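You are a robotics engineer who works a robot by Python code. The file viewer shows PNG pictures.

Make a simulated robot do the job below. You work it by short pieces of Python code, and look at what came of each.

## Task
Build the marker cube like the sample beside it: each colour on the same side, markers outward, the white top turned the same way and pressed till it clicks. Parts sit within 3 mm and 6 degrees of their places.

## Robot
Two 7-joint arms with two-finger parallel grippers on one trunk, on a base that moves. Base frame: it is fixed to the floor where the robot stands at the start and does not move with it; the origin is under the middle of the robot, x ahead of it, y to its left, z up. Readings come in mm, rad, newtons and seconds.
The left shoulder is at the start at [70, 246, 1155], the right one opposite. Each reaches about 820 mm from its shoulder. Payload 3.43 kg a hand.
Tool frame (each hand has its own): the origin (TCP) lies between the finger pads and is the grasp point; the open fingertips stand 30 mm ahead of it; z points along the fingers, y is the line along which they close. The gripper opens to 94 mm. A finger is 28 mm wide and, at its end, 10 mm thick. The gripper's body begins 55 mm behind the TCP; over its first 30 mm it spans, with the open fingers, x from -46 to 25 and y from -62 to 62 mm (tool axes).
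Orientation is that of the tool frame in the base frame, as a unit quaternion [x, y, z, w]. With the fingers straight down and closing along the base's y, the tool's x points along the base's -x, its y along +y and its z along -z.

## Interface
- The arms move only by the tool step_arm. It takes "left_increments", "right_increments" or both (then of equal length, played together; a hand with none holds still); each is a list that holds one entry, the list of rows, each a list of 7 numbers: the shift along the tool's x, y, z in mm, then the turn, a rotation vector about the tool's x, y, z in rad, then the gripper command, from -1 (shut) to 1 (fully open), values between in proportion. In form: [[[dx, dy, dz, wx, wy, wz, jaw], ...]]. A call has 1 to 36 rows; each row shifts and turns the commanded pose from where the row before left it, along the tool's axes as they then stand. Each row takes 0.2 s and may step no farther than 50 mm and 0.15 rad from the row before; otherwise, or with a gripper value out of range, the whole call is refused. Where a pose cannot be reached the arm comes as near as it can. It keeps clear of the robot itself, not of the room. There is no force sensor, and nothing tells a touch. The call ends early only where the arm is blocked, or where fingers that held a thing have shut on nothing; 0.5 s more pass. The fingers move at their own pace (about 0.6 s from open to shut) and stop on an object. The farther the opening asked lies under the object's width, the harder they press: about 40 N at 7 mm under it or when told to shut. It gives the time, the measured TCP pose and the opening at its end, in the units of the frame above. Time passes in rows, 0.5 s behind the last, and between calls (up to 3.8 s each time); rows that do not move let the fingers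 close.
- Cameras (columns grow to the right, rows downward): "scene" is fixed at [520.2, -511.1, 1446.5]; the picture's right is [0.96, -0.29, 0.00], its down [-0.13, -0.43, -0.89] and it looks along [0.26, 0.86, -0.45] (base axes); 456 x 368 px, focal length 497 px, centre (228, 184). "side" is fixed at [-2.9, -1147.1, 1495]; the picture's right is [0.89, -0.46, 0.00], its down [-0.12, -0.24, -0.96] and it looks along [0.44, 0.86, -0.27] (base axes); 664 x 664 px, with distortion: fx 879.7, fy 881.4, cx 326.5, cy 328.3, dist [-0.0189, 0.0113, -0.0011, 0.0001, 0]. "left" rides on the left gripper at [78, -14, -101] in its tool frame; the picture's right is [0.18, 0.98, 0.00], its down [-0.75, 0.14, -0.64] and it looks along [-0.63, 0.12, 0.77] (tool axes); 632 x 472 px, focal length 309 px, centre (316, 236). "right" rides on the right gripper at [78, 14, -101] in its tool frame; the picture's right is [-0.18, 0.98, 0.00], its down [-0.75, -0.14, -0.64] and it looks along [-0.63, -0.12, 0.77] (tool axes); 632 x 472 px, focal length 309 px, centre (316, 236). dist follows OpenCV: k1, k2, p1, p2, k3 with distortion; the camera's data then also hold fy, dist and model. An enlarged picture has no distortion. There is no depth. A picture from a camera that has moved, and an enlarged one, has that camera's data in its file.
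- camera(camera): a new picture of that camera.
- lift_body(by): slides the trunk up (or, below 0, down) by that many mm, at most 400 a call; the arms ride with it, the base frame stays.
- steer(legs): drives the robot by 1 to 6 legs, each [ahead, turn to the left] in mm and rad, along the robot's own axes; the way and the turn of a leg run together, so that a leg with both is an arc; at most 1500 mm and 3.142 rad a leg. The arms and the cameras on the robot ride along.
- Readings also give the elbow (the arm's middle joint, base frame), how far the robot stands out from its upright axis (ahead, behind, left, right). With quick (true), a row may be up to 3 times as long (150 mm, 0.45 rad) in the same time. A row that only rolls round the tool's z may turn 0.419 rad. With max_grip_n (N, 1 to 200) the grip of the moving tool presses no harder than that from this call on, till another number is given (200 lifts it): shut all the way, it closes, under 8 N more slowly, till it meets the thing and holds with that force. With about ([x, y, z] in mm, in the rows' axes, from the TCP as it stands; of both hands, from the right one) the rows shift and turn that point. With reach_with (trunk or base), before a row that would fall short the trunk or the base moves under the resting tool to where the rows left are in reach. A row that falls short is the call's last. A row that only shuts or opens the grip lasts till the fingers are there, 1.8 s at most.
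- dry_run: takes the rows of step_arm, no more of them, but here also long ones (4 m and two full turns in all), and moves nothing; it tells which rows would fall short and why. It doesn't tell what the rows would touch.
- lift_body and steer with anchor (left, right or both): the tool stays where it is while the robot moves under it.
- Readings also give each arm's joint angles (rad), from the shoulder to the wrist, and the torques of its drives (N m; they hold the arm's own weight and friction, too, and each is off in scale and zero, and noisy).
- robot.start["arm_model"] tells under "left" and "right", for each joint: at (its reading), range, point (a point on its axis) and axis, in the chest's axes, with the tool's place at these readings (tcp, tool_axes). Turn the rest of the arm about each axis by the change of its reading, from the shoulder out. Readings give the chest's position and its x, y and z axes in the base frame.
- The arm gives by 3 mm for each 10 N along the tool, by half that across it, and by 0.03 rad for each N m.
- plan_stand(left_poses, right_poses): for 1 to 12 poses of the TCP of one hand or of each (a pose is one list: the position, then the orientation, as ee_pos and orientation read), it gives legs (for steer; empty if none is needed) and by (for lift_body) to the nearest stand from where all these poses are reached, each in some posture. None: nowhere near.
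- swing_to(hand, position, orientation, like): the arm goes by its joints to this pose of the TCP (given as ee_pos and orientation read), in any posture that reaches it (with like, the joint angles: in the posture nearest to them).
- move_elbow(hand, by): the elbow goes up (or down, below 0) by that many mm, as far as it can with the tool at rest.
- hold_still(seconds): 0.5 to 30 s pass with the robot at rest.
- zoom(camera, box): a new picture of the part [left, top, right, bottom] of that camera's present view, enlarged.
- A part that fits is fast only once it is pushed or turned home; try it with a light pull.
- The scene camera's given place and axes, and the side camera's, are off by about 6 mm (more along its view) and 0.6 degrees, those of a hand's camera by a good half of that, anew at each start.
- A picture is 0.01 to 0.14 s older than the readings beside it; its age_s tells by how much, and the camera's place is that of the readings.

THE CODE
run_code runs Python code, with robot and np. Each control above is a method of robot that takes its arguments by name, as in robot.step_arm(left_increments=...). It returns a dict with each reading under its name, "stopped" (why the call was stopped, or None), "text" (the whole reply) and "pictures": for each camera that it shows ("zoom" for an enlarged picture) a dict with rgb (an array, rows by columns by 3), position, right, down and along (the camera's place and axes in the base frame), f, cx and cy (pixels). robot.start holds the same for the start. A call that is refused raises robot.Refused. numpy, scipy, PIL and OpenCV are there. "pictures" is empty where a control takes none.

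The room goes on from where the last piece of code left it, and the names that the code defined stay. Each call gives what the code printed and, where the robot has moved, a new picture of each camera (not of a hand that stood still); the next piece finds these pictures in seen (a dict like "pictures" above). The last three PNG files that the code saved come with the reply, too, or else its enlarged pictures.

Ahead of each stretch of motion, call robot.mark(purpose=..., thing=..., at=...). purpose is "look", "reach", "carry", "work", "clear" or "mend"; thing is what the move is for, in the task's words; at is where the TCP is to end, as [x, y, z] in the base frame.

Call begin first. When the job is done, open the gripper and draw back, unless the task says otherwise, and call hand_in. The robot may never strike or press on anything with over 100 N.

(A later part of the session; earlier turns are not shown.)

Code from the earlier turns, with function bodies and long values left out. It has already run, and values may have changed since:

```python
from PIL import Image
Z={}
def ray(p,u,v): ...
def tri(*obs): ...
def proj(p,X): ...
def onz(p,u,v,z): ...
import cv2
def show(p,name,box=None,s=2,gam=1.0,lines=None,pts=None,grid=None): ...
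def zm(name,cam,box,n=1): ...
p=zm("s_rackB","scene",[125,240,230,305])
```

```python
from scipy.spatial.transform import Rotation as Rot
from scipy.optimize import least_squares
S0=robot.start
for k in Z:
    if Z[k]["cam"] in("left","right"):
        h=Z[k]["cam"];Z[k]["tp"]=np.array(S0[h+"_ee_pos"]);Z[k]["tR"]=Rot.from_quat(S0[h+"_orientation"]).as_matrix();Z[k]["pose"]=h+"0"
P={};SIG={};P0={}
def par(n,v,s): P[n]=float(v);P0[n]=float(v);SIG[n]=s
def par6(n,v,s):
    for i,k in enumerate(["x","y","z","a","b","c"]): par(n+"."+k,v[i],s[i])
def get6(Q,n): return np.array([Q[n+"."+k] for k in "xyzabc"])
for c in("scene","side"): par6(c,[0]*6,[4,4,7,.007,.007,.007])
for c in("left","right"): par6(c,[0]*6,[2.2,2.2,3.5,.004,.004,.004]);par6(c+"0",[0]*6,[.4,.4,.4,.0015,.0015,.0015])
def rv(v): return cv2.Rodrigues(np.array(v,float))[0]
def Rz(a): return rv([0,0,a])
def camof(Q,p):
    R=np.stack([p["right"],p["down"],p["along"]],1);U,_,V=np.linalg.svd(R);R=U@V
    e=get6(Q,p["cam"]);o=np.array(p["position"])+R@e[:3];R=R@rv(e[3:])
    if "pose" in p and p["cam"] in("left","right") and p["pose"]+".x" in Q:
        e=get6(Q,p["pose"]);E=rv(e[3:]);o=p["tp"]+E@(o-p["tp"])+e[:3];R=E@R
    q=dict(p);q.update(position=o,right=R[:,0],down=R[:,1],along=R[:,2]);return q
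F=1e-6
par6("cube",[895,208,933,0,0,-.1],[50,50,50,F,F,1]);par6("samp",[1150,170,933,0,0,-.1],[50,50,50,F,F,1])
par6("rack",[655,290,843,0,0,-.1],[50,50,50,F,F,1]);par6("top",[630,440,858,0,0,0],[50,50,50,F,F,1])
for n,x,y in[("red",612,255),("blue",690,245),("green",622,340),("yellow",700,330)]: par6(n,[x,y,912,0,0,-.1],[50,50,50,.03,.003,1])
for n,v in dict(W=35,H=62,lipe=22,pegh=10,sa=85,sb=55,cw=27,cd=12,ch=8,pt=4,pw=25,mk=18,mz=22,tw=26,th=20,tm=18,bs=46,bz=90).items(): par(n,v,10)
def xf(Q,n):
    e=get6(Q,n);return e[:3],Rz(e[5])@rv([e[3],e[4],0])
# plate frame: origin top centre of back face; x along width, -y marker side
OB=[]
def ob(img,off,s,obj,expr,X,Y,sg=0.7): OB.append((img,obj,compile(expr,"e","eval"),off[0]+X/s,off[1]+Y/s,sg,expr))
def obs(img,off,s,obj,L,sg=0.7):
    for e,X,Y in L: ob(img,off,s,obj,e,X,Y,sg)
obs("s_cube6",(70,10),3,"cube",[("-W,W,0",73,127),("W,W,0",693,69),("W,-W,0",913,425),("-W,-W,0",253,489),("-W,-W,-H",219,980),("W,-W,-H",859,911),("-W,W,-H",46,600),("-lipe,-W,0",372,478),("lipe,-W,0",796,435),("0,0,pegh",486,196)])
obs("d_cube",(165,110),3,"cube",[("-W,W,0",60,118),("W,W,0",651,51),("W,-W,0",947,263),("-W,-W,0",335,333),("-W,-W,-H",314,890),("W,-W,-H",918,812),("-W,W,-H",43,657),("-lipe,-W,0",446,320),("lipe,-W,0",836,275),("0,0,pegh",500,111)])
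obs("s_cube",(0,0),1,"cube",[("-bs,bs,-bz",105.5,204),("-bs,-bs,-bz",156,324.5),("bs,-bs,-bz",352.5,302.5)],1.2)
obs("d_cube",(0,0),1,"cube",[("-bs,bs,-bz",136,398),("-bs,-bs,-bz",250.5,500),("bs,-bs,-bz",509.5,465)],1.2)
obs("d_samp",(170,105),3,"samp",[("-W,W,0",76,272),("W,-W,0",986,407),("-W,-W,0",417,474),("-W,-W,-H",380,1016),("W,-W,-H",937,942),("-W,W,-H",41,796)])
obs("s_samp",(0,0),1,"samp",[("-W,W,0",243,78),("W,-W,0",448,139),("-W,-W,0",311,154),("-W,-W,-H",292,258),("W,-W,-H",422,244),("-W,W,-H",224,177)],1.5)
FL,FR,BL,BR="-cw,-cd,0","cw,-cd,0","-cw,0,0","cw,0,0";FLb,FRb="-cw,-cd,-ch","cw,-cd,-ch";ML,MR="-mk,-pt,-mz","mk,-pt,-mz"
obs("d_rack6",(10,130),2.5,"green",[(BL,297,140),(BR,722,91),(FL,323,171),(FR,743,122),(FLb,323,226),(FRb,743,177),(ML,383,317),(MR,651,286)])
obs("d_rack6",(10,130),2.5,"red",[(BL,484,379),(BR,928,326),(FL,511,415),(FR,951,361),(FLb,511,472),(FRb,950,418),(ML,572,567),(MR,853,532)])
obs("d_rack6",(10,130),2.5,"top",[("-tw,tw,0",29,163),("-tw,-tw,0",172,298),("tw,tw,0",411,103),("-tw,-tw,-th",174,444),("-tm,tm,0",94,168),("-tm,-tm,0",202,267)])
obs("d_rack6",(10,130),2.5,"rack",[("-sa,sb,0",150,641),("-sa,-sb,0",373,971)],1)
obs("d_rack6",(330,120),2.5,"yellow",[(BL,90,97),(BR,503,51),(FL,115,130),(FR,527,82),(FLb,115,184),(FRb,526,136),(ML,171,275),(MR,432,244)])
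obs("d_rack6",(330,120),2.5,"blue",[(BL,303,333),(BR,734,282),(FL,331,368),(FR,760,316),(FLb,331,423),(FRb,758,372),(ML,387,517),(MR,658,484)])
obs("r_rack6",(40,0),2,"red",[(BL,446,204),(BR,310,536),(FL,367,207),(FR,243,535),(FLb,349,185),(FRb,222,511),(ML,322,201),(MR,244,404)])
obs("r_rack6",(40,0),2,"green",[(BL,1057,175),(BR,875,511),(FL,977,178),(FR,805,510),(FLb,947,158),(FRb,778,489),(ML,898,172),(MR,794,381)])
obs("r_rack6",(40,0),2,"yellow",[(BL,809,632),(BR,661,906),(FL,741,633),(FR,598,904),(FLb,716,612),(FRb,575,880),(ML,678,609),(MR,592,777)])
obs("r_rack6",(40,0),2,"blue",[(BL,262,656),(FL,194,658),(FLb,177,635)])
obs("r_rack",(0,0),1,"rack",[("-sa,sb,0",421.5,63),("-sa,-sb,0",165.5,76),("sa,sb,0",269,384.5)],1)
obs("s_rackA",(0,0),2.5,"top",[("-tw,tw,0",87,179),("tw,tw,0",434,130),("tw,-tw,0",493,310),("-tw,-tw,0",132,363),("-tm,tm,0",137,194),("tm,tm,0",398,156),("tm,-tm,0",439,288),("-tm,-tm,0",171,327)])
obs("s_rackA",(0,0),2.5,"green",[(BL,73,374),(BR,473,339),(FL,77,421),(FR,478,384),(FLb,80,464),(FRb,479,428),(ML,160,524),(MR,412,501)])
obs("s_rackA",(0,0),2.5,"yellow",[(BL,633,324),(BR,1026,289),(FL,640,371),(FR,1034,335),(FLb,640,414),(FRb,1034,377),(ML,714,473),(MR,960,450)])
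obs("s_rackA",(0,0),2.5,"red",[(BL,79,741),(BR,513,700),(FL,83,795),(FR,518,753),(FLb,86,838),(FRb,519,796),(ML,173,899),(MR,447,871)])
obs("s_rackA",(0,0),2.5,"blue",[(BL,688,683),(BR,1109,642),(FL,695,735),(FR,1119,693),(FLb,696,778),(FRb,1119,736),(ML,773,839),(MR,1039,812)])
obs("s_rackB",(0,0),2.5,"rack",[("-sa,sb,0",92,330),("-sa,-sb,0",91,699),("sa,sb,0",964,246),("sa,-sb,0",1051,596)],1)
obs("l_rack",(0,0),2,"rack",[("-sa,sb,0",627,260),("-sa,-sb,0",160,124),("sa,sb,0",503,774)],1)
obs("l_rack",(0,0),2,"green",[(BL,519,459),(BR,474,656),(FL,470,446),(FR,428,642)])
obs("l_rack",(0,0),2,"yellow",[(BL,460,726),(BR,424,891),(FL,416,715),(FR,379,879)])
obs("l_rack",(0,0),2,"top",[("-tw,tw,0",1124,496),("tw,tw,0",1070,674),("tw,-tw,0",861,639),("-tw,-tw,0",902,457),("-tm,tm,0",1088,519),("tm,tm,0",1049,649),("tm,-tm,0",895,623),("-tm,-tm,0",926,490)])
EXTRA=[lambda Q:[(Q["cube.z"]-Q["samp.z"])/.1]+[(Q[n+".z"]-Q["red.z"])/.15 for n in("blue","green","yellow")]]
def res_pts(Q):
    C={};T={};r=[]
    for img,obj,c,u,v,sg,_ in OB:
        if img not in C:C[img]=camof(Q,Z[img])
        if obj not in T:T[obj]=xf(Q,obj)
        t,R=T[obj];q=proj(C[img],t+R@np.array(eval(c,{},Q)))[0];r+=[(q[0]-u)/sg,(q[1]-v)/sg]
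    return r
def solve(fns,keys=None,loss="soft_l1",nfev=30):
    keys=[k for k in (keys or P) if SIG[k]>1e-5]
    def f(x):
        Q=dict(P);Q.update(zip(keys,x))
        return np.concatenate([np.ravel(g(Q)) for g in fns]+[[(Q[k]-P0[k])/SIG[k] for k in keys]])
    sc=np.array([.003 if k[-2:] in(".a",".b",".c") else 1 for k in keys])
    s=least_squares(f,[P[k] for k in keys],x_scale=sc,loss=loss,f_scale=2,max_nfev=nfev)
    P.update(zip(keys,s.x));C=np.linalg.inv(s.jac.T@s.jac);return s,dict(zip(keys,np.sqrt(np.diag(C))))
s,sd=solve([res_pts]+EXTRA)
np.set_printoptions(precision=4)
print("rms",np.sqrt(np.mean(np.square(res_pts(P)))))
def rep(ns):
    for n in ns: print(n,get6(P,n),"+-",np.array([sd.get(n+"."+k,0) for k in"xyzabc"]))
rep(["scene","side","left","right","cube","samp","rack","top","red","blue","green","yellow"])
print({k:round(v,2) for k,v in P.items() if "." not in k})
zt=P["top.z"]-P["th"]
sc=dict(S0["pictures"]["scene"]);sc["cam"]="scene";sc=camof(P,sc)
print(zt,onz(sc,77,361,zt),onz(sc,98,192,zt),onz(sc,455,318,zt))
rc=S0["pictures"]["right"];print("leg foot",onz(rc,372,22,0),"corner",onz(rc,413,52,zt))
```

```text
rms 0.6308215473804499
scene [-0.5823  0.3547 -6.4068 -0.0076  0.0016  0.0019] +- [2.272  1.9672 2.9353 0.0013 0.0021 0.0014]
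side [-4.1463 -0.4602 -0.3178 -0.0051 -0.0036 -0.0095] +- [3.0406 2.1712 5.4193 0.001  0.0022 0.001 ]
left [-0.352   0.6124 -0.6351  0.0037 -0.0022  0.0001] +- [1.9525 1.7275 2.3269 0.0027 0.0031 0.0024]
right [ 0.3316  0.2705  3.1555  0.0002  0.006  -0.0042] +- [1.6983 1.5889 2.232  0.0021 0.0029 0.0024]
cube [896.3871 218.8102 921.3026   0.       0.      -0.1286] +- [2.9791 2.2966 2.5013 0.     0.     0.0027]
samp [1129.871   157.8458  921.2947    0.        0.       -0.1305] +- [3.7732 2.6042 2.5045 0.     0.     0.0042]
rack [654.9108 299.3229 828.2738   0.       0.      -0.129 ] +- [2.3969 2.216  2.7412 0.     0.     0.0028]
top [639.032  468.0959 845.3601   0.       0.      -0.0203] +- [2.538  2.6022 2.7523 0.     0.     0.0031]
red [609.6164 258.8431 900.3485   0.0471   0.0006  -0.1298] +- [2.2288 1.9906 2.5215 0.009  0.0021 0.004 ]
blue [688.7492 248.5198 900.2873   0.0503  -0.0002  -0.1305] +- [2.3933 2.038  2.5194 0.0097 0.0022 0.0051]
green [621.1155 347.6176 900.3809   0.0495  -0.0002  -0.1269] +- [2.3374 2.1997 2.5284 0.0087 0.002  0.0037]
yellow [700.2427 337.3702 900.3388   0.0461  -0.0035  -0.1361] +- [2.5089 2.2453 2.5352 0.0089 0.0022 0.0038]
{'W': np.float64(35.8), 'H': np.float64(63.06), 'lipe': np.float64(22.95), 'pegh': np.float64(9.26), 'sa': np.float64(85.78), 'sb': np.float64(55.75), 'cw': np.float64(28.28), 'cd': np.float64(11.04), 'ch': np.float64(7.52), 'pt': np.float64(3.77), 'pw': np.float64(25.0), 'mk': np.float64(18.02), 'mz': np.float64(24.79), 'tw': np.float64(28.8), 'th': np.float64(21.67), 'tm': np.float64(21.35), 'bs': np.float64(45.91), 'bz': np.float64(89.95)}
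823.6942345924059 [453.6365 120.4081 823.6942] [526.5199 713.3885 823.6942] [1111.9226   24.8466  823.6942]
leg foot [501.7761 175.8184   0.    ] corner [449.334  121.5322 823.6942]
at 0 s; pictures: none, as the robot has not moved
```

```python
def rect(p,obj,o,e1,e2,ext,s=10,gam=.7,step=5):
    t,R=xf(P,obj) if isinstance(obj,str) else obj
    c=camof(P,p)
    a=np.arange(ext[0],ext[1],1/s)+.5/s;b=np.arange(ext[3],ext[2],-1/s)-.5/s
    A,B=np.meshgrid(a,b);X=np.array(o)+A[...,None]*np.array(e1)+B[...,None]*np.array(e2)
    uv=proj(c,X.reshape(-1,3)@R.T+t).reshape(A.shape+(2,)).astype(np.float32)-.5
    im=cv2.remap(p["rgb"],uv[...,0],uv[...,1],cv2.INTER_CUBIC)
    im=np.ascontiguousarray(((im/255.)**gam*255).astype(np.uint8))
    for x in range(int(np.ceil(ext[0]/step))*step,int(ext[1]),step):
        X=int((x-ext[0])*s);cv2.line(im,(X,0),(X,8),(255,255,0),1);cv2.putText(im,str(x),(X-10,20),0,.35,(255,255,0),1)
    for y in range(int(np.ceil(ext[2]/step))*step,int(ext[3]),step):
        Y=int((ext[3]-y)*s);cv2.line(im,(0,Y),(8,Y),(255,255,0),1);cv2.putText(im,str(y),(10,Y+4),0,.35,(255,255,0),1)
    return im
def sv(im,n): Image.fromarray(im).save(n+".png")
ex,ey,ez=np.eye(3)
sv(rect(Z["s_cube6"],"cube",[0,0,0],ex,ey,[-40,40,-40,40],12.5,.6),"a")
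zm("s_samp6","scene",[380,207,456,268])
a=rect(Z["s_samp6"],"samp",[0,0,P["th"]],ex,ey,[-50,50,-50,50],5,1,10);b=rect(Z["s_rackA"],"top",[0,0,0],ex,ey,[-50,50,-50,50],5,1,10)
sv(np.hstack([a,b]),"b")
sv(rect(Z["d_samp"],"samp",[0,-33.3,0],ex,ez,[-45,45,-70,30],10,.8),"c")
```

```text
at 0 s; pictures: a.png, b.png, c.png
```

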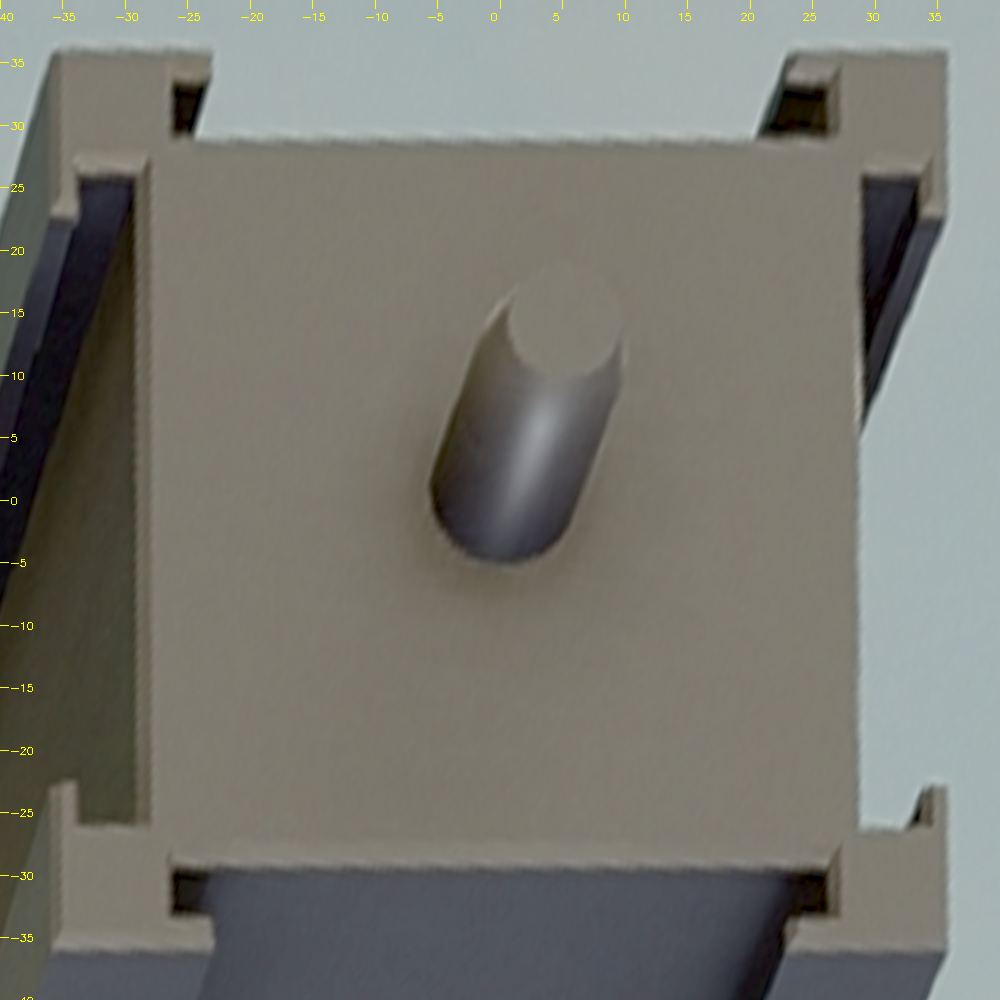

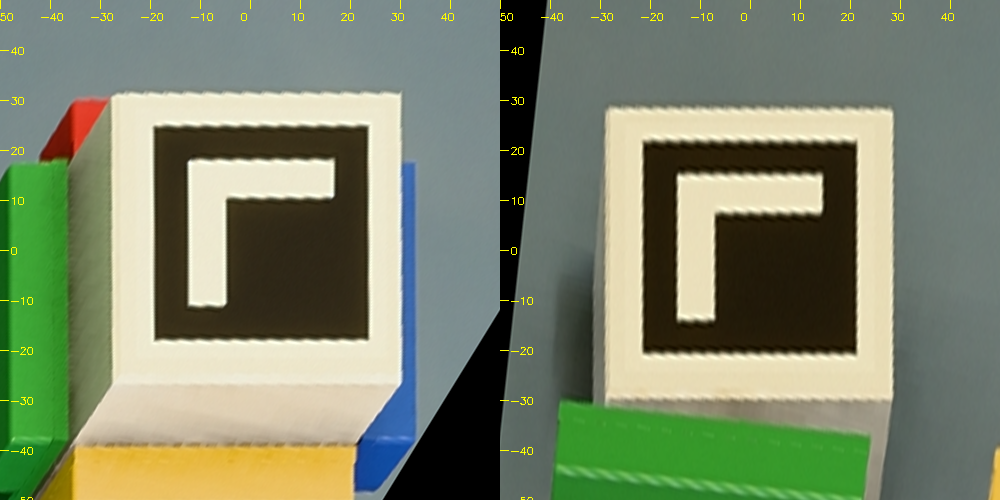

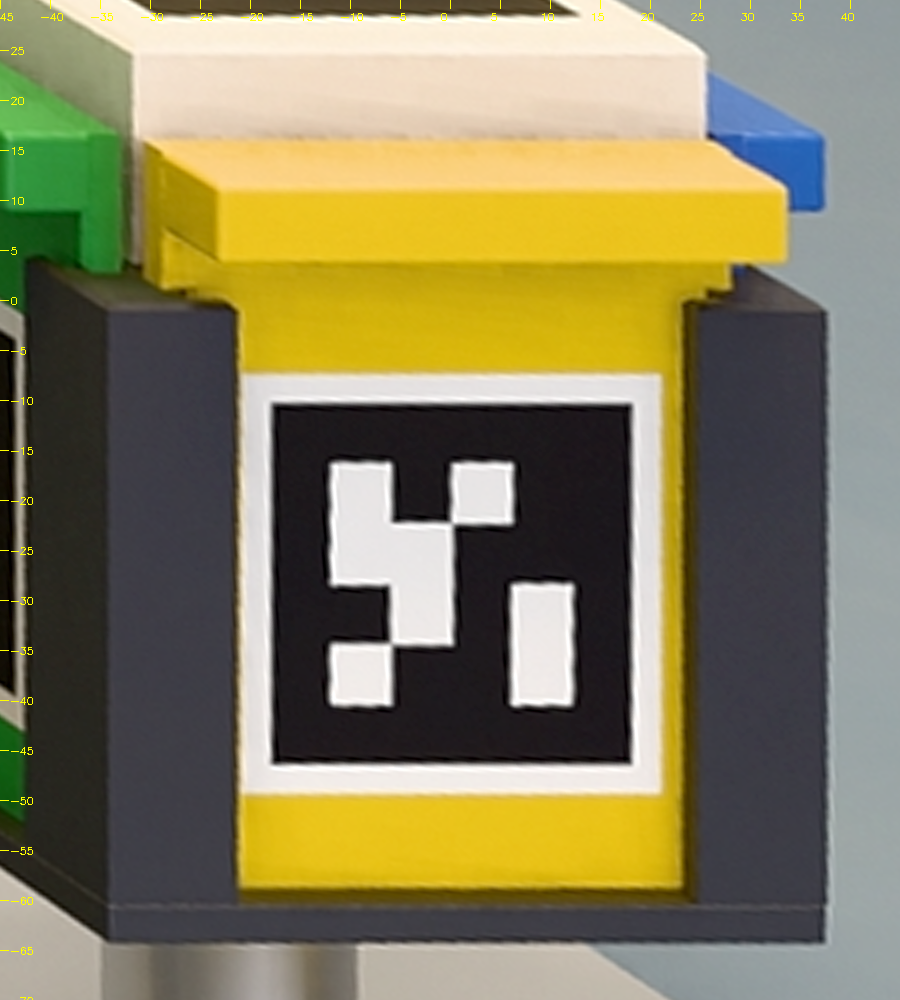

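```python
p=zm("d_fing","side",[180,200,290,310]);show(p,"a",None,1.5,.7,grid=40)
def hz(name,box,r,h="left"):
    p=zm(name,h,box);p["tp"]=np.array(r[h+"_ee_pos"]);p["tR"]=Rot.from_quat(r[h+"_orientation"]).as_matrix();return p
p=hz("l_f1",[60,120,260,280],S0);show(p,"b",None,1.5,.6,grid=40)
p=hz("l_f2",[350,160,550,320],S0);show(p,"c",None,1.5,.6,grid=40)
R0=np.diag([-1.,1,-1])
def Rt(yaw): return Rz(yaw)@R0
def pose(x,yaw): return list(map(float,x))+list(Rot.from_matrix(Rt(yaw)).as_quat())
cy=P["cube.c"];C=get6(P,"cube")[:3]
ps=[]
for a in(0,-np.pi/2,np.pi/2,np.pi):
    q=C+Rz(cy+a)@[0,-35,0];ps+=[pose(q+[0,0,35],cy+a),pose(q+[0,0,120],cy+a)]
ps+=[pose([609,253,920],cy),pose([700,332,920],cy),pose([639,468,865],0),pose([609,253,1020],cy)]
print(robot.plan_stand(left_poses=ps)["text"])
```

```text
legs: [[0.0, -0.464], [503.1, 0.0], [0.0, 0.464]]
by: 0.0
at 0 s; pictures: scene, side, a.png, b.png, c.png
```

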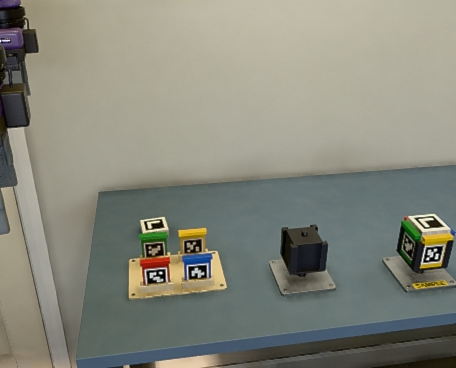

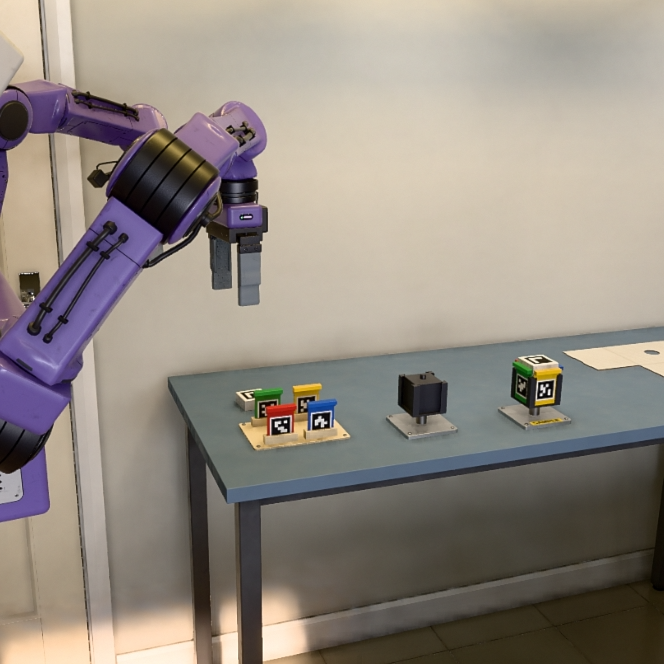

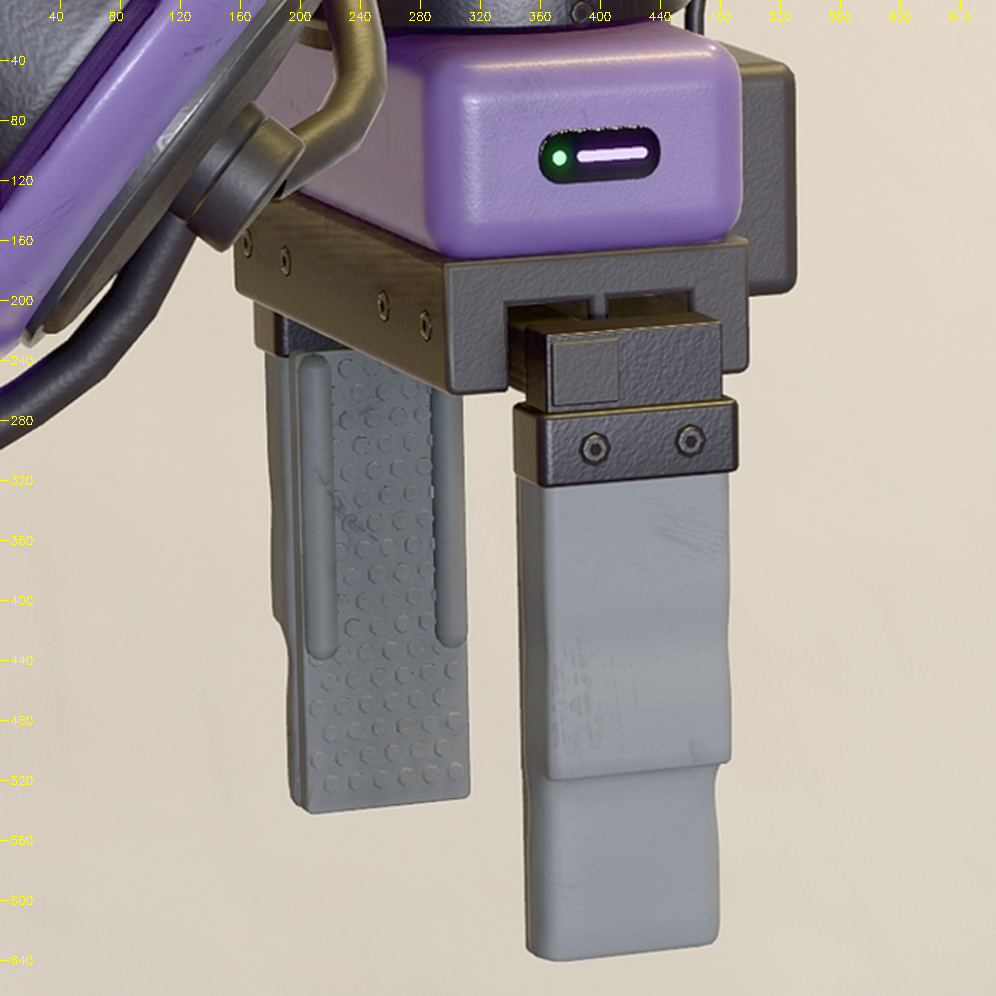

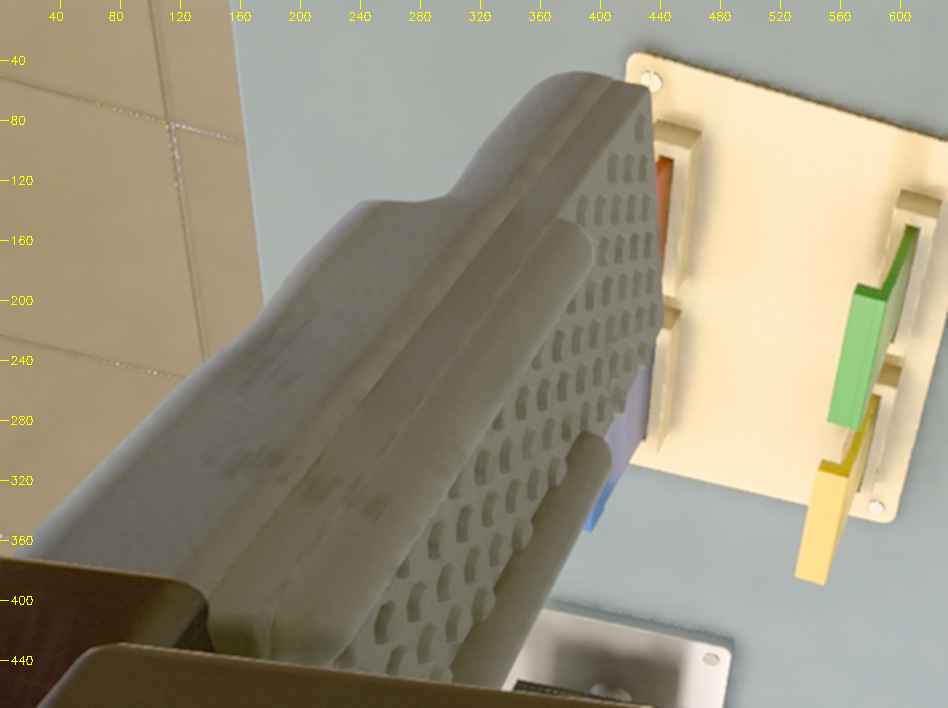

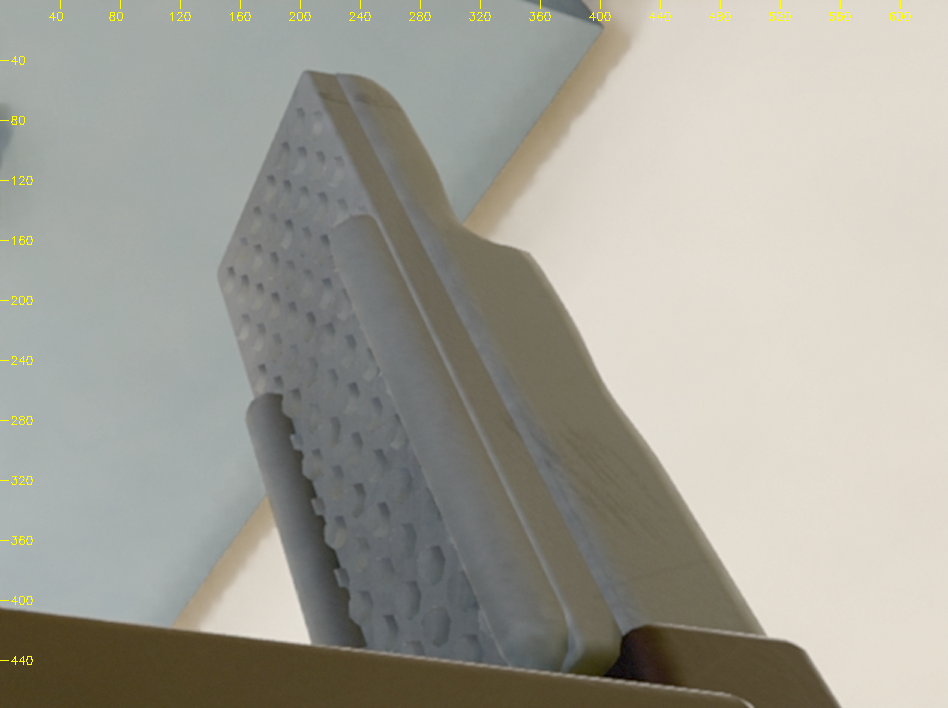

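```python
def cur(r,h="left"): return np.array(r[h+"_ee_pos"],float),Rot.from_quat(r[h+"_orientation"]).as_matrix()
def rows_from(p0,R0_,poses):
    rows=[];p,R=p0,R0_
    for q,Rq,j in poses:
        rows.append([*map(float,R.T@(q-p)),*map(float,Rot.from_matrix(R.T@Rq).as_rotvec()),float(j)]);p,R=q,Rq
    return rows
def emu(stand,seq):
    bx,by,h=stand;out=[];yl=0
    for x,yaw in seq:
        q=Rz(-h)@(np.array(x,float)-[bx,by,0]);y=yaw-h
        if abs(y-yl)>2 and out: out.append(((q+out[-1][0])/2,Rt((y+yl)/2),0))
        out.append((q,Rt(y),0));yl=y
    return robot.dry_run(left_increments=[rows_from(*cur(S0),out)])
def seq(n,g,a):
    x=get6(P,n)[:3];q=C+Rz(cy+a)@[0,-35,0]
    return [(x+[0,0,110],cy+g),(x+[0,0,20],cy+g),(x+[0,0,120],cy+g),(q+[0,0,115],cy+g+a),(q+[0,0,30],cy+g+a),(q+[0,0,80],cy+g+a)]
for st in[(380,-200,0),(420,-220,0)]:
  for nm,sq in[("y,g,b",seq("yellow",0,0)+seq("green",0,-np.pi/2)+seq("blue",0,np.pi/2)),("r+",seq("red",0,np.pi)),("r-",seq("red",0,-np.pi)),("top",[([639,468,950],0),([639,468,865],0),([639,468,1000],0),(C+[0,0,80],cy),(C+[0,0,45],cy)])]:
    d=emu(st,sq);print(st,nm,d["text"])
print(d.keys())
```

```text
(380, -200, 0) y,g,b every row is in reach
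(380, -200, 0) r+ every row is in reach
(380, -200, 0) r- every row is in reach
(380, -200, 0) top every row is in reach
(420, -220, 0) y,g,b every row is in reach
(420, -220, 0) r+ every row is in reach
(420, -220, 0) r- every row is in reach
(420, -220, 0) top every row is in reach
dict_keys(['stopped', 'text', 'every row is in reach', 'pictures'])
at 0 s; pictures: scene, side
```

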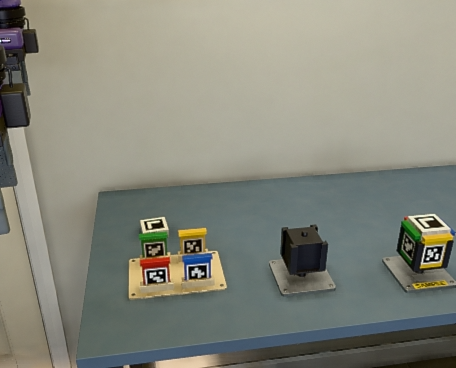

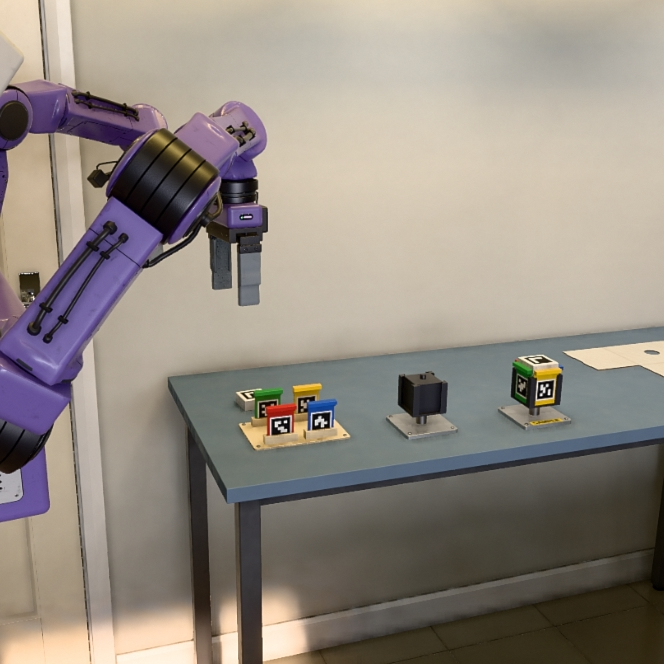

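```python
robot.mark(purpose="reach",thing="yellow marker plate",at=[813,201,1202])
r=robot.steer(legs=[[0,-0.49],[450,0],[0,0.49]])
print(r["text"])
```

```text
t: 5.7
left_ee_pos: [810.0, 204.3, 1202.3]
left_orientation: [0.001, 1.0, 0.0, 0.0]
left_gripper_width: 93.8
left_joint angles: [2.962, -0.152, -0.616, 1.73, 0.717, -1.62, -0.164]
left_joint torques: [11.07, -3.67, -1.88, -5.37, -0.03, -0.04, -0.11]
left_elbow: [539.4, 10.7, 1435.7]
right_ee_pos: [817.5, -222.2, 1219.4]
right_orientation: [0.0, 1.0, -0.001, 0.0]
right_gripper_width: 94.0
right_joint angles: [2.531, 0.264, 1.162, 1.524, 1.864, 1.92, -2.702]
right_joint torques: [9.33, 2.35, 5.78, -7.68, 0.03, 0.02, -0.03]
right_elbow: [637.7, -505.4, 1383.6]
trunk travel left (down, up): [-735.0, 105.0]
robot x, y, heading: [392.8, -206.5, -0.001]
stands out: [480.0, 272.0, 476.0, 369.0]
chest position: [392.7, -208.4, 1155.0]
chest axes: [[1.0, -0.0014, -0.0004], [0.0014, 1.0, 0.0006], [0.0004, -0.0006, 1.0]]
at 6 s; pictures: scene, right, left, side
```

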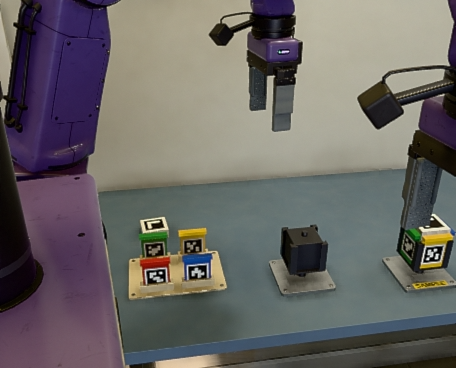

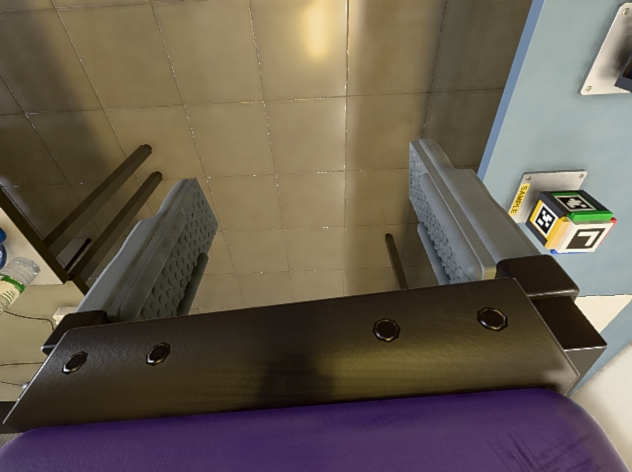

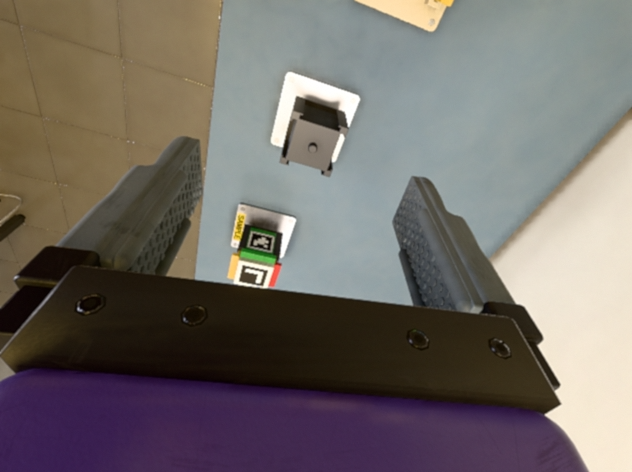

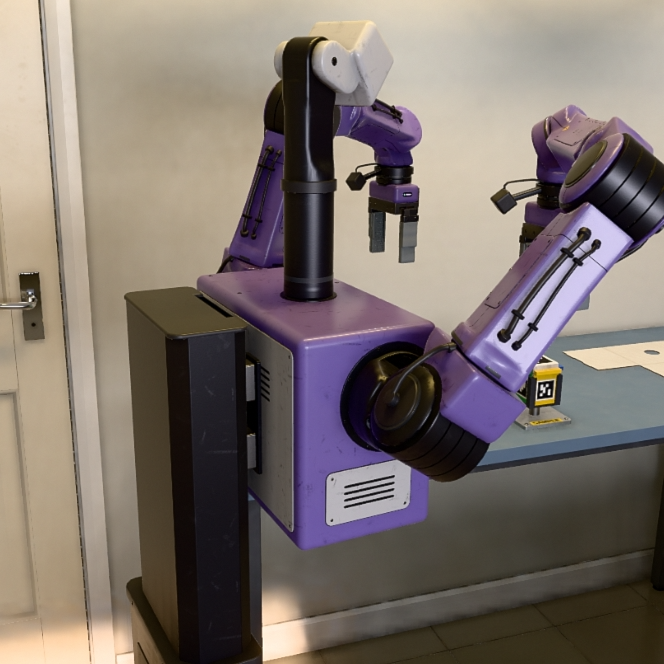

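```python
for n,v,s_ in[("core",29,1),("sw",26.2,1),("so",33.8,1),("Hs",59.3,2),("ph",73.5,2),("sh",13.5,2)]: par(n,v,s_)
P["pw"]=P0["pw"]=25.7
PL=["red","blue","green","yellow"]
def model(obj,Q):
    g=Q.get;B=[];E=[]
    def loop(pts):
        for i in range(len(pts)): E.append((pts[i],pts[(i+1)%len(pts)]))
    kind=obj.split("_")[0]
    if kind in("cube","samp"):
        W,H,le,c,sw,so,Hs=[g(k) for k in("W","H","lipe","core","sw","so","Hs")]
        B+=[([-c,-c,-H],[c,c,0]),([-W,-W,-H],[W,W,-Hs]),([-6,-6,0],[6,6,10])]
        for sx in(-1,1):
            for sy in(-1,1):
                S=np.array([sx,sy,1.])
                for a,b in[([sw,sw,-H],[W,W,0]),([le,so,-H],[W,W,0]),([so,le,-H],[W,W,0])]:
                    a=S*a;b=S*b;B.append((np.minimum(a,b),np.maximum(a,b)))
                for a,b in[([W,W,0],[le,W,0]),([W,W,0],[W,le,0]),([W,W,0],[W,W,-H]),([le,W,0],[le,W,-Hs]),([W,le,0],[W,le,-Hs])]: E.append((S*a,S*b))
        loop([[-W,-W,-H],[W,-W,-H],[W,W,-H],[-W,W,-H]])
    elif kind in PL:
        cw,cd,ch,pt,pw,mk,mz,ph,sh=[g(k) for k in("cw","cd","ch","pt","pw","mk","mz","ph","sh")]
        B+=[([-cw,-cd,-ch],[cw,0,0]),([-cw,-pt,-sh],[cw,0,0]),([-pw,-pt,-ph],[pw,0,0])]
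        if obj==kind: B.append(([-34,-10,-ph-3],[34,6,-ph+18]))
        loop([[-cw,-cd,0],[cw,-cd,0],[cw,0,0],[-cw,0,0]]);E.append(([-cw,-cd,-ch],[cw,-cd,-ch]))
        for s in(-1,1):
            E+=[([s*cw,-cd,0],[s*cw,-cd,-ch]),([s*cw,0,0],[s*cw,0,-sh]),([s*pw,-pt,-sh],[s*pw,-pt,-ph]),([s*pw,0,-sh],[s*pw,0,-ph]),([s*pw,0,-ph],[s*pw,-pt,-ph])]
        E+=[([-pw,-pt,-ph],[pw,-pt,-ph]),([-pw,0,-ph],[pw,0,-ph])]
        for d in(0,mk/6): loop([[-mk-d,-pt,-mz+d],[mk+d,-pt,-mz+d],[mk+d,-pt,-mz-2*mk-d],[-mk-d,-pt,-mz-2*mk-d]])
    elif kind=="top":
        tw,th,tm=g("tw"),g("th"),g("tm");B.append(([-tw,-tw,-th],[tw,tw,0]))
        for w,z in[(tw,0),(tm,0),(tw,-th)]: loop([[-w,-w,z],[w,-w,z],[w,w,z],[-w,w,z]])
        for sx in(-1,1):
            for sy in(-1,1): E.append(([sx*tw,sy*tw,0],[sx*tw,sy*tw,-th]))
        u=tm/3;loop([[-2*u,2*u,0],[2*u,2*u,0],[2*u,u,0],[-u,u,0],[-u,-2*u,0],[-2*u,-2*u,0]])
    return np.array(B,float),np.array(E,float)
def hit(o,X,t,R,B,shr=0.08):
    o=(o-t)@R;D=(X-t)@R-o;h=np.zeros(len(X),bool)
    for lo,hi in B:
        with np.errstate(all="ignore"): a=(lo+shr-o)/D;b=(hi-shr-o)/D
        t0=np.minimum(a,b).max(1);t1=np.maximum(a,b).min(1);h|=(t0<t1)&(t1>0)&(t0<1)
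    return h
def gripB(w):
    w=w/2;B=[([-46,-64,-130],[27,64,-53])]
    for s in(-1,1):
        for a,b in[([-15.5,w-1,-60],[15.5,w+12.5,31.5]),([-16,w-3,-60],[16,w+18,6])]:
            a=np.array(a)*[1,s,1];b=np.array(b)*[1,s,1];B.append((np.minimum(a,b),np.maximum(a,b)))
    return np.array(B,float)
def samples(p,obj,step=1.2):
    c=camof(P,p);t,R=xf(P,obj);B,E=model(obj,P);I=[];T=[]
    for i,(a,b) in enumerate(E):
        L=np.linalg.norm(b-a);n=max(1,int((L-1.6)/step))
        for k in range(n): I.append(i);T.append((0.8+(k+.5)*(L-1.6)/n)/L)
    I=np.array(I);T=np.array(T);X=(E[I,0]+T[:,None]*(E[I,1]-E[I,0]))@R.T+t
    ok=np.ones(len(X),bool)
    for o in set(p["objs"]+p.get("occ",[])+[obj]): ok&=~hit(c["position"],X,*xf(P,o),model(o,P)[0])
    if "w" in p: ok&=~hit(c["position"],X,p["tp"],p["tR"],gripB(p["w"]))
    uv=proj(c,X);d=proj(c,X+.01*(E[I,1]-E[I,0])@R.T)-uv;d/=np.linalg.norm(d,axis=1)[:,None]+1e-12
    h,w=p["rgb"].shape[:2];ok&=(uv[:,0]>5)&(uv[:,1]>5)&(uv[:,0]<w-5)&(uv[:,1]<h-5)&((X-c["position"])@c["along"]>10)
    return I[ok],T[ok],uv[ok],np.stack([-d[ok,1],d[ok,0]],1)
ED={}
def match(name,rad=4,thr=4,objs=None):
    p=Z[name];im=p["rgb"].astype(np.float32)
    for obj in objs or p["objs"]:
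        I,T,uv,n=samples(p,obj)
        if len(I)==0: ED.pop((name,obj),None);continue
        s=np.arange(-rad-1.5,rad+1.51,.25);tg=np.stack([n[:,1],-n[:,0]],1);pr=0
        for k in(-1.5,0,1.5):
            q=(uv[:,None]+s[None,:,None]*n[:,None]+k*tg[:,None]-.5).astype(np.float32)
            pr=pr+cv2.remap(im,q[...,0],q[...,1],cv2.INTER_CUBIC,borderMode=cv2.BORDER_REPLICATE)/3
        from scipy.ndimage import gaussian_filter1d as gf
        G=np.linalg.norm(gf(pr,3,axis=1,order=1,mode="nearest"),axis=2)*4
        pk=(G[:,1:-1]>=G[:,:-2])&(G[:,1:-1]>=G[:,2:])&(np.abs(s[1:-1])<=rad)
        sc=pk*G[:,1:-1]*np.exp(-.5*(s[1:-1]/(rad*.6))**2);j=sc.argmax(1)+1;a=np.arange(len(j))
        g0,g1,g2=G[a,j-1],G[a,j],G[a,j+1];off=s[j]+.25*.5*(g0-g2)/np.minimum(g0-2*g1+g2,-1e-6)
        ok=(sc.max(1)>0)&(g1>thr)
        ED[name,obj]=(I[ok],T[ok],(uv+off[:,None]*n)[ok],n[ok])
def res_edge(keys,sg=1.5):
    def f(Q):
        r=[];Cc={};M={}
        for name,obj in keys:
            I,T,uv,n=ED[name,obj]
            if len(I)==0: continue
            if name not in Cc:Cc[name]=camof(Q,Z[name])
            if obj not in M:
                t,R=xf(Q,obj);M[obj]=model(obj,Q)[1]@R.T+t
            E=M[obj];X=E[I,0]+T[:,None]*(E[I,1]-E[I,0])
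            e=((proj(Cc[name],X)-uv)*n).sum(1)
            r.append(np.sign(e)*np.sqrt(RB[0]**2*np.log1p((e/RB[0])**2))/sg)
        return np.concatenate(r)
    return f
RB=[1.0]
def over(name,out,box=None,s=2,gam=.75,objs=None):
    p=Z[name];c=show(p,out,box,s,gam,grid=40);x0,y0=(box or[0,0])[:2]
    for obj in objs or p["objs"]:
        for u,v in samples(p,obj,1.0)[2]: cv2.circle(c,(int(((u-x0)*s-.5)*16),int(((v-y0)*s-.5)*16)),14,(255,0,255),-1,cv2.LINE_AA,4)
    sv(c,out);return c
def boxaround(cam,X,r,m=12):
    p=dict(robot.camera(camera=cam)["pictures"][cam]);p["cam"]=cam;uv=proj(camof(P,p),X)
    H_,W_=p["rgb"].shape[:2];lo=uv.min(0)-m;hi=uv.max(0)+m;c=(lo+hi)/2
    w=min(W_,max(hi[0]-lo[0],(hi[1]-lo[1])*W_/H_,W_/6));h=w*H_/W_
    c=np.clip(c,[w/2,h/2],[W_-w/2,H_-h/2]);return [c[0]-w/2,c[1]-h/2,c[0]+w/2,c[1]+h/2]
def corners(obj):
    t,R=xf(P,obj);return model(obj,P)[1].reshape(-1,3)@R.T+t
def shot(name,cam,pose_,r,objs,occ=[],m=None,X=None):
    if pose_+".x" not in P: par6(pose_,[0]*6,[.4,.4,.4,.0015,.0015,.0015])
    X=np.vstack([corners(o) for o in objs]) if X is None else X
    p=zm(name,cam,boxaround(cam,X,r,m or(10 if cam=="left" else 4)))
    p["tp"],p["tR"]=cur(r);p["w"]=r["left_gripper_width"];p["pose"]=pose_;p["objs"]=list(objs);p["occ"]=list(occ);return p
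r1=r
p=shot("l1_cube","left","p1",r,["cube"]);shot("l1_samp","left","p1",r,["samp"])
print({k:v for k,v in p.items() if k!="rgb"}, p["tR"].T@(p["position"]-p["tp"]),p["tR"].T@p["along"],r["left_orientation"])
over("l1_cube","a");over("l1_samp","b")
```

```text
{'position': array([ 732.8,  190.2, 1302.4]), 'right': array([-0.1813,  0.9835,  0.0018]), 'down': array([0.7549, 0.138 , 0.6413]), 'along': array([ 0.6304,  0.1175, -0.7673]), 'f': 1432.2, 'cx': 313.5, 'cy': 697.8, 'age_s': 0.024, 'cam': 'left', 'tp': array([ 810. ,  204.3, 1202.3]), 'tR': array([[-1.   ,  0.002,  0.   ],
       [ 0.002,  1.   ,  0.   ],
       [ 0.   ,  0.   , -1.   ]]), 'w': 93.8, 'pose': 'p1', 'objs': ['cube'], 'occ': []} [  77.1716  -14.2544 -100.1   ] [-0.6302  0.1188  0.7673] [0.001, 1.0, 0.0, 0.0]
at 6 s; pictures: a.png, b.png
```

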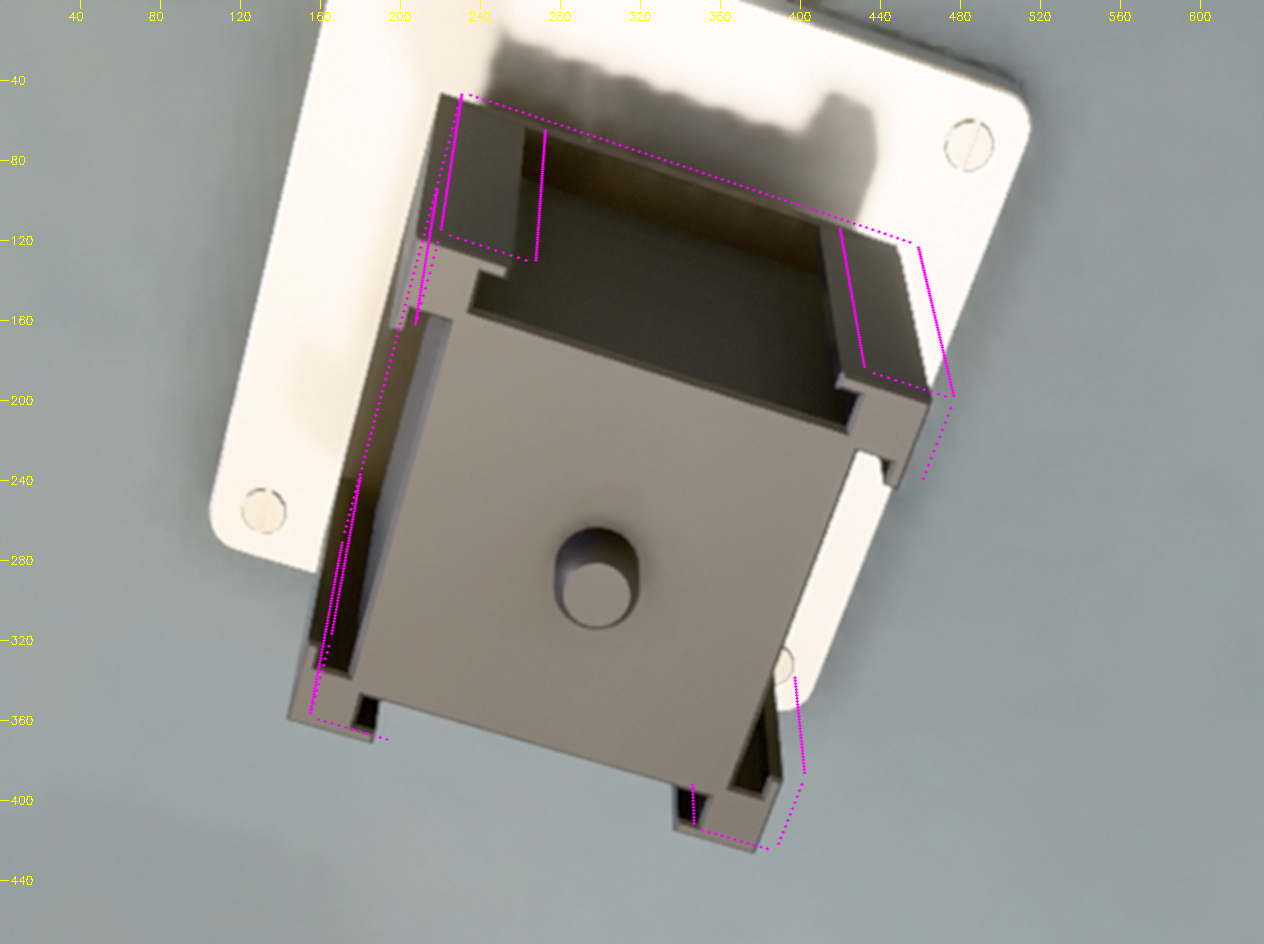

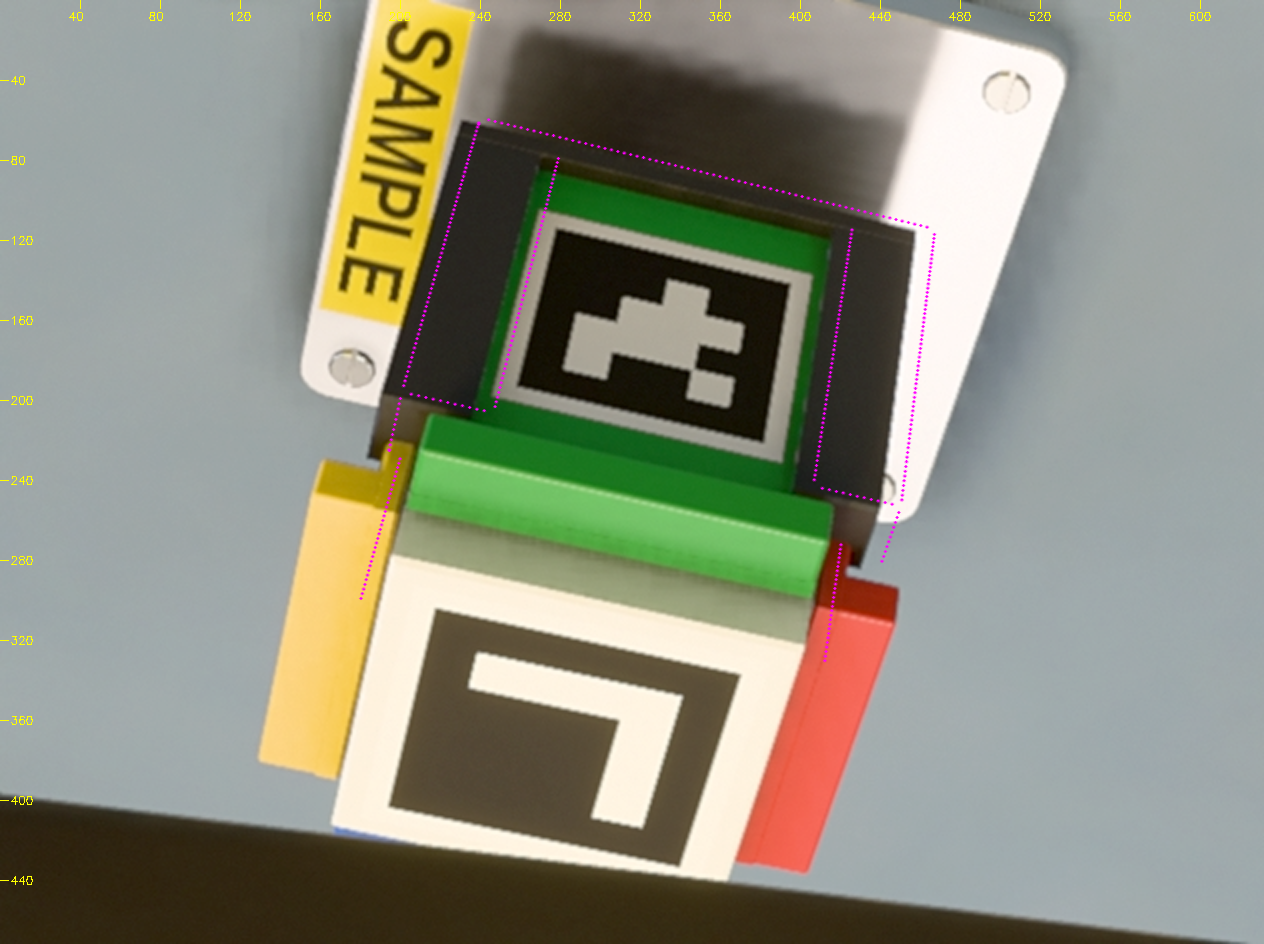

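```python
import time
print(seen["left"]["position"],seen["left"]["along"],robot.camera(camera="left").keys())
obs("l1_cube",(0,0),2,"cube",[("-W,-W,0",417,236),("-W,W,0",931,400),("W,W,0",755,853),("W,-W,0",287,718),("-W,-W,-H",442,92),("-W,W,-H",897,246)])
obs("l1_samp",(0,0),2,"samp",[("-W,-W,0",383,393),("-W,W,0",880,507),("-W,-W,-H",461,120),("-W,W,-H",916,231)])
s,sd=solve([res_pts]+EXTRA)
for n,o in[("s_cube6",["cube"]),("d_cube",["cube"]),("d_rack6",PL+["top"]),("r_rack6",["red","green","yellow"]),("s_rackA",PL+["top"]),("l_rack",["green","yellow","top"])]: Z[n]["objs"]=o
def setobj(n,t,R,sg=[2,2,2,.03,.03,.03]):
    yaw=np.arctan2(R[1,0],R[0,0]);v=Rot.from_matrix(Rz(-yaw)@R).as_rotvec();par6(n,[*t,v[0],v[1],yaw+v[2]],sg)
ANG={"yellow":0,"green":-np.pi/2,"blue":np.pi/2,"red":np.pi}
t,R=xf(P,"samp")
for n,a in ANG.items(): setobj(n+"_s",t+R@Rz(a)@[0,-29.4,14.4],R@Rz(a),[1,1,1,.005,.005,.005])
setobj("top_s",t+[0,0,23],R,[1,1,2,.005,.005,.005])
SO=["samp","yellow_s","green_s","red_s","blue_s","top_s"]
for n in("d_samp","s_samp6","l1_samp"): Z[n]["objs"]=SO
IM=["s_cube6","d_cube","d_rack6","r_rack6","s_rackA","l_rack","l1_cube","d_samp","s_samp6","l1_samp"]
weak=lambda Q:np.array(res_pts(Q))*.4
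t0=time.time()
for rad in(4,2.5):
    for n in IM: match(n,rad)
    s,sd=solve([weak,res_edge(list(ED))]+EXTRA,loss="linear",nfev=8)
print(time.time()-t0,np.sqrt(np.mean(res_edge(list(ED),1)(P)**2)))
rep(["scene","side","left","right","left0","p1","cube","samp","rack","top"]+PL)
print({k:round(float(v),2) for k,v in P.items() if "." not in k})
t,R=xf(P,"samp")
for n in SO[1:]: print(n,R.T@(get6(P,n)[:3]-t),get6(P,n)[3:])
over("l1_cube","a");over("d_samp","b",[170,105,515,450],3);over("r_rack6","c")
```

```text
[ 732.8  190.2 1302.4] [ 0.6304  0.1175 -0.7673] dict_keys(['stopped', 'text', 'taken', 'pictures'])
14.875924110412598 0.42769054394865874
scene [-0.9002  1.0327 -8.2553 -0.0078  0.0048  0.0031] +- [1.1271 0.8323 1.4876 0.0007 0.001  0.0006]
side [-5.7206 -0.0918 -4.1546 -0.0053 -0.0012 -0.0091] +- [1.9303 1.1701 2.5878 0.0006 0.0011 0.0005]
left [ 1.4598  0.6099  0.8973  0.0018 -0.0051  0.0019] +- [0.7825 0.7254 0.9935 0.0014 0.0013 0.0014]
right [-0.2823  1.431   3.0683  0.0011  0.0043 -0.0029] +- [1.0986 0.9766 1.33   0.0016 0.0018 0.0018]
left0 [-0.0342 -0.2167  0.1011 -0.0004  0.0004 -0.0008] +- [0.3784 0.3708 0.3603 0.0012 0.0012 0.0012]
p1 [ 0.0484  0.2682 -0.0972 -0.0001 -0.0002  0.0001] +- [0.3718 0.3632 0.3573 0.0012 0.0012 0.0012]
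cube [899.0193 217.165  920.1889   0.       0.      -0.1321] +- [0.5342 0.4985 0.4836 0.     0.     0.0012]
samp [1133.1004  155.6798  920.1514    0.        0.       -0.1322] +- [0.4486 0.4487 0.4793 0.     0.     0.0013]
rack [657.3293 299.2393 826.383    0.       0.      -0.1318] +- [0.921  0.9013 0.7807 0.     0.     0.0043]
top [641.9523 468.6156 843.5109   0.       0.      -0.0254] +- [0.8851 0.8321 0.5687 0.     0.     0.0018]
red [611.8294 258.9342 898.7241   0.0446   0.0012  -0.1293] +- [0.8432 0.6877 0.521  0.0027 0.0013 0.0021]
blue [691.1215 248.3542 898.7372   0.0448   0.0002  -0.1335] +- [0.7506 0.6391 0.5164 0.0034 0.0014 0.0031]
green [623.6887 348.2607 898.5352   0.0462   0.0005  -0.1308] +- [0.8499 0.7264 0.5256 0.0022 0.0012 0.0018]
yellow [702.9642 337.5774 898.598    0.045   -0.0003  -0.1326] +- [0.7615 0.691  0.5207 0.0023 0.0012 0.0019]
{'W': 36.0, 'H': 63.3, 'lipe': 23.0, 'pegh': 9.29, 'sa': 86.07, 'sb': 55.94, 'cw': 28.4, 'cd': 11.93, 'ch': 7.19, 'pt': 4.07, 'pw': 25.76, 'mk': 18.09, 'mz': 24.65, 'tw': 28.93, 'th': 21.61, 'tm': 21.37, 'bs': 46.02, 'bz': 90.18, 'core': 29.0, 'sw': 26.2, 'so': 33.8, 'Hs': 59.3, 'ph': 73.17, 'sh': 13.52}
yellow_s [  0.031  -29.3716  14.2701] [ 0.0005 -0.001  -0.1357]
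green_s [-29.5373   0.0231  14.3387] [ 0.     -0.0008 -1.7045]
red_s [ 0.1111 29.325  14.2708] [0.0001 0.0003 3.0088]
blue_s [29.1778  0.0535 14.3537] [0.0003 0.0012 1.4384]
top_s [-0.1268 -0.027  23.5134] [ 0.0043 -0.0033 -0.132 ]
at 6 s; pictures: a.png, b.png, c.png
```

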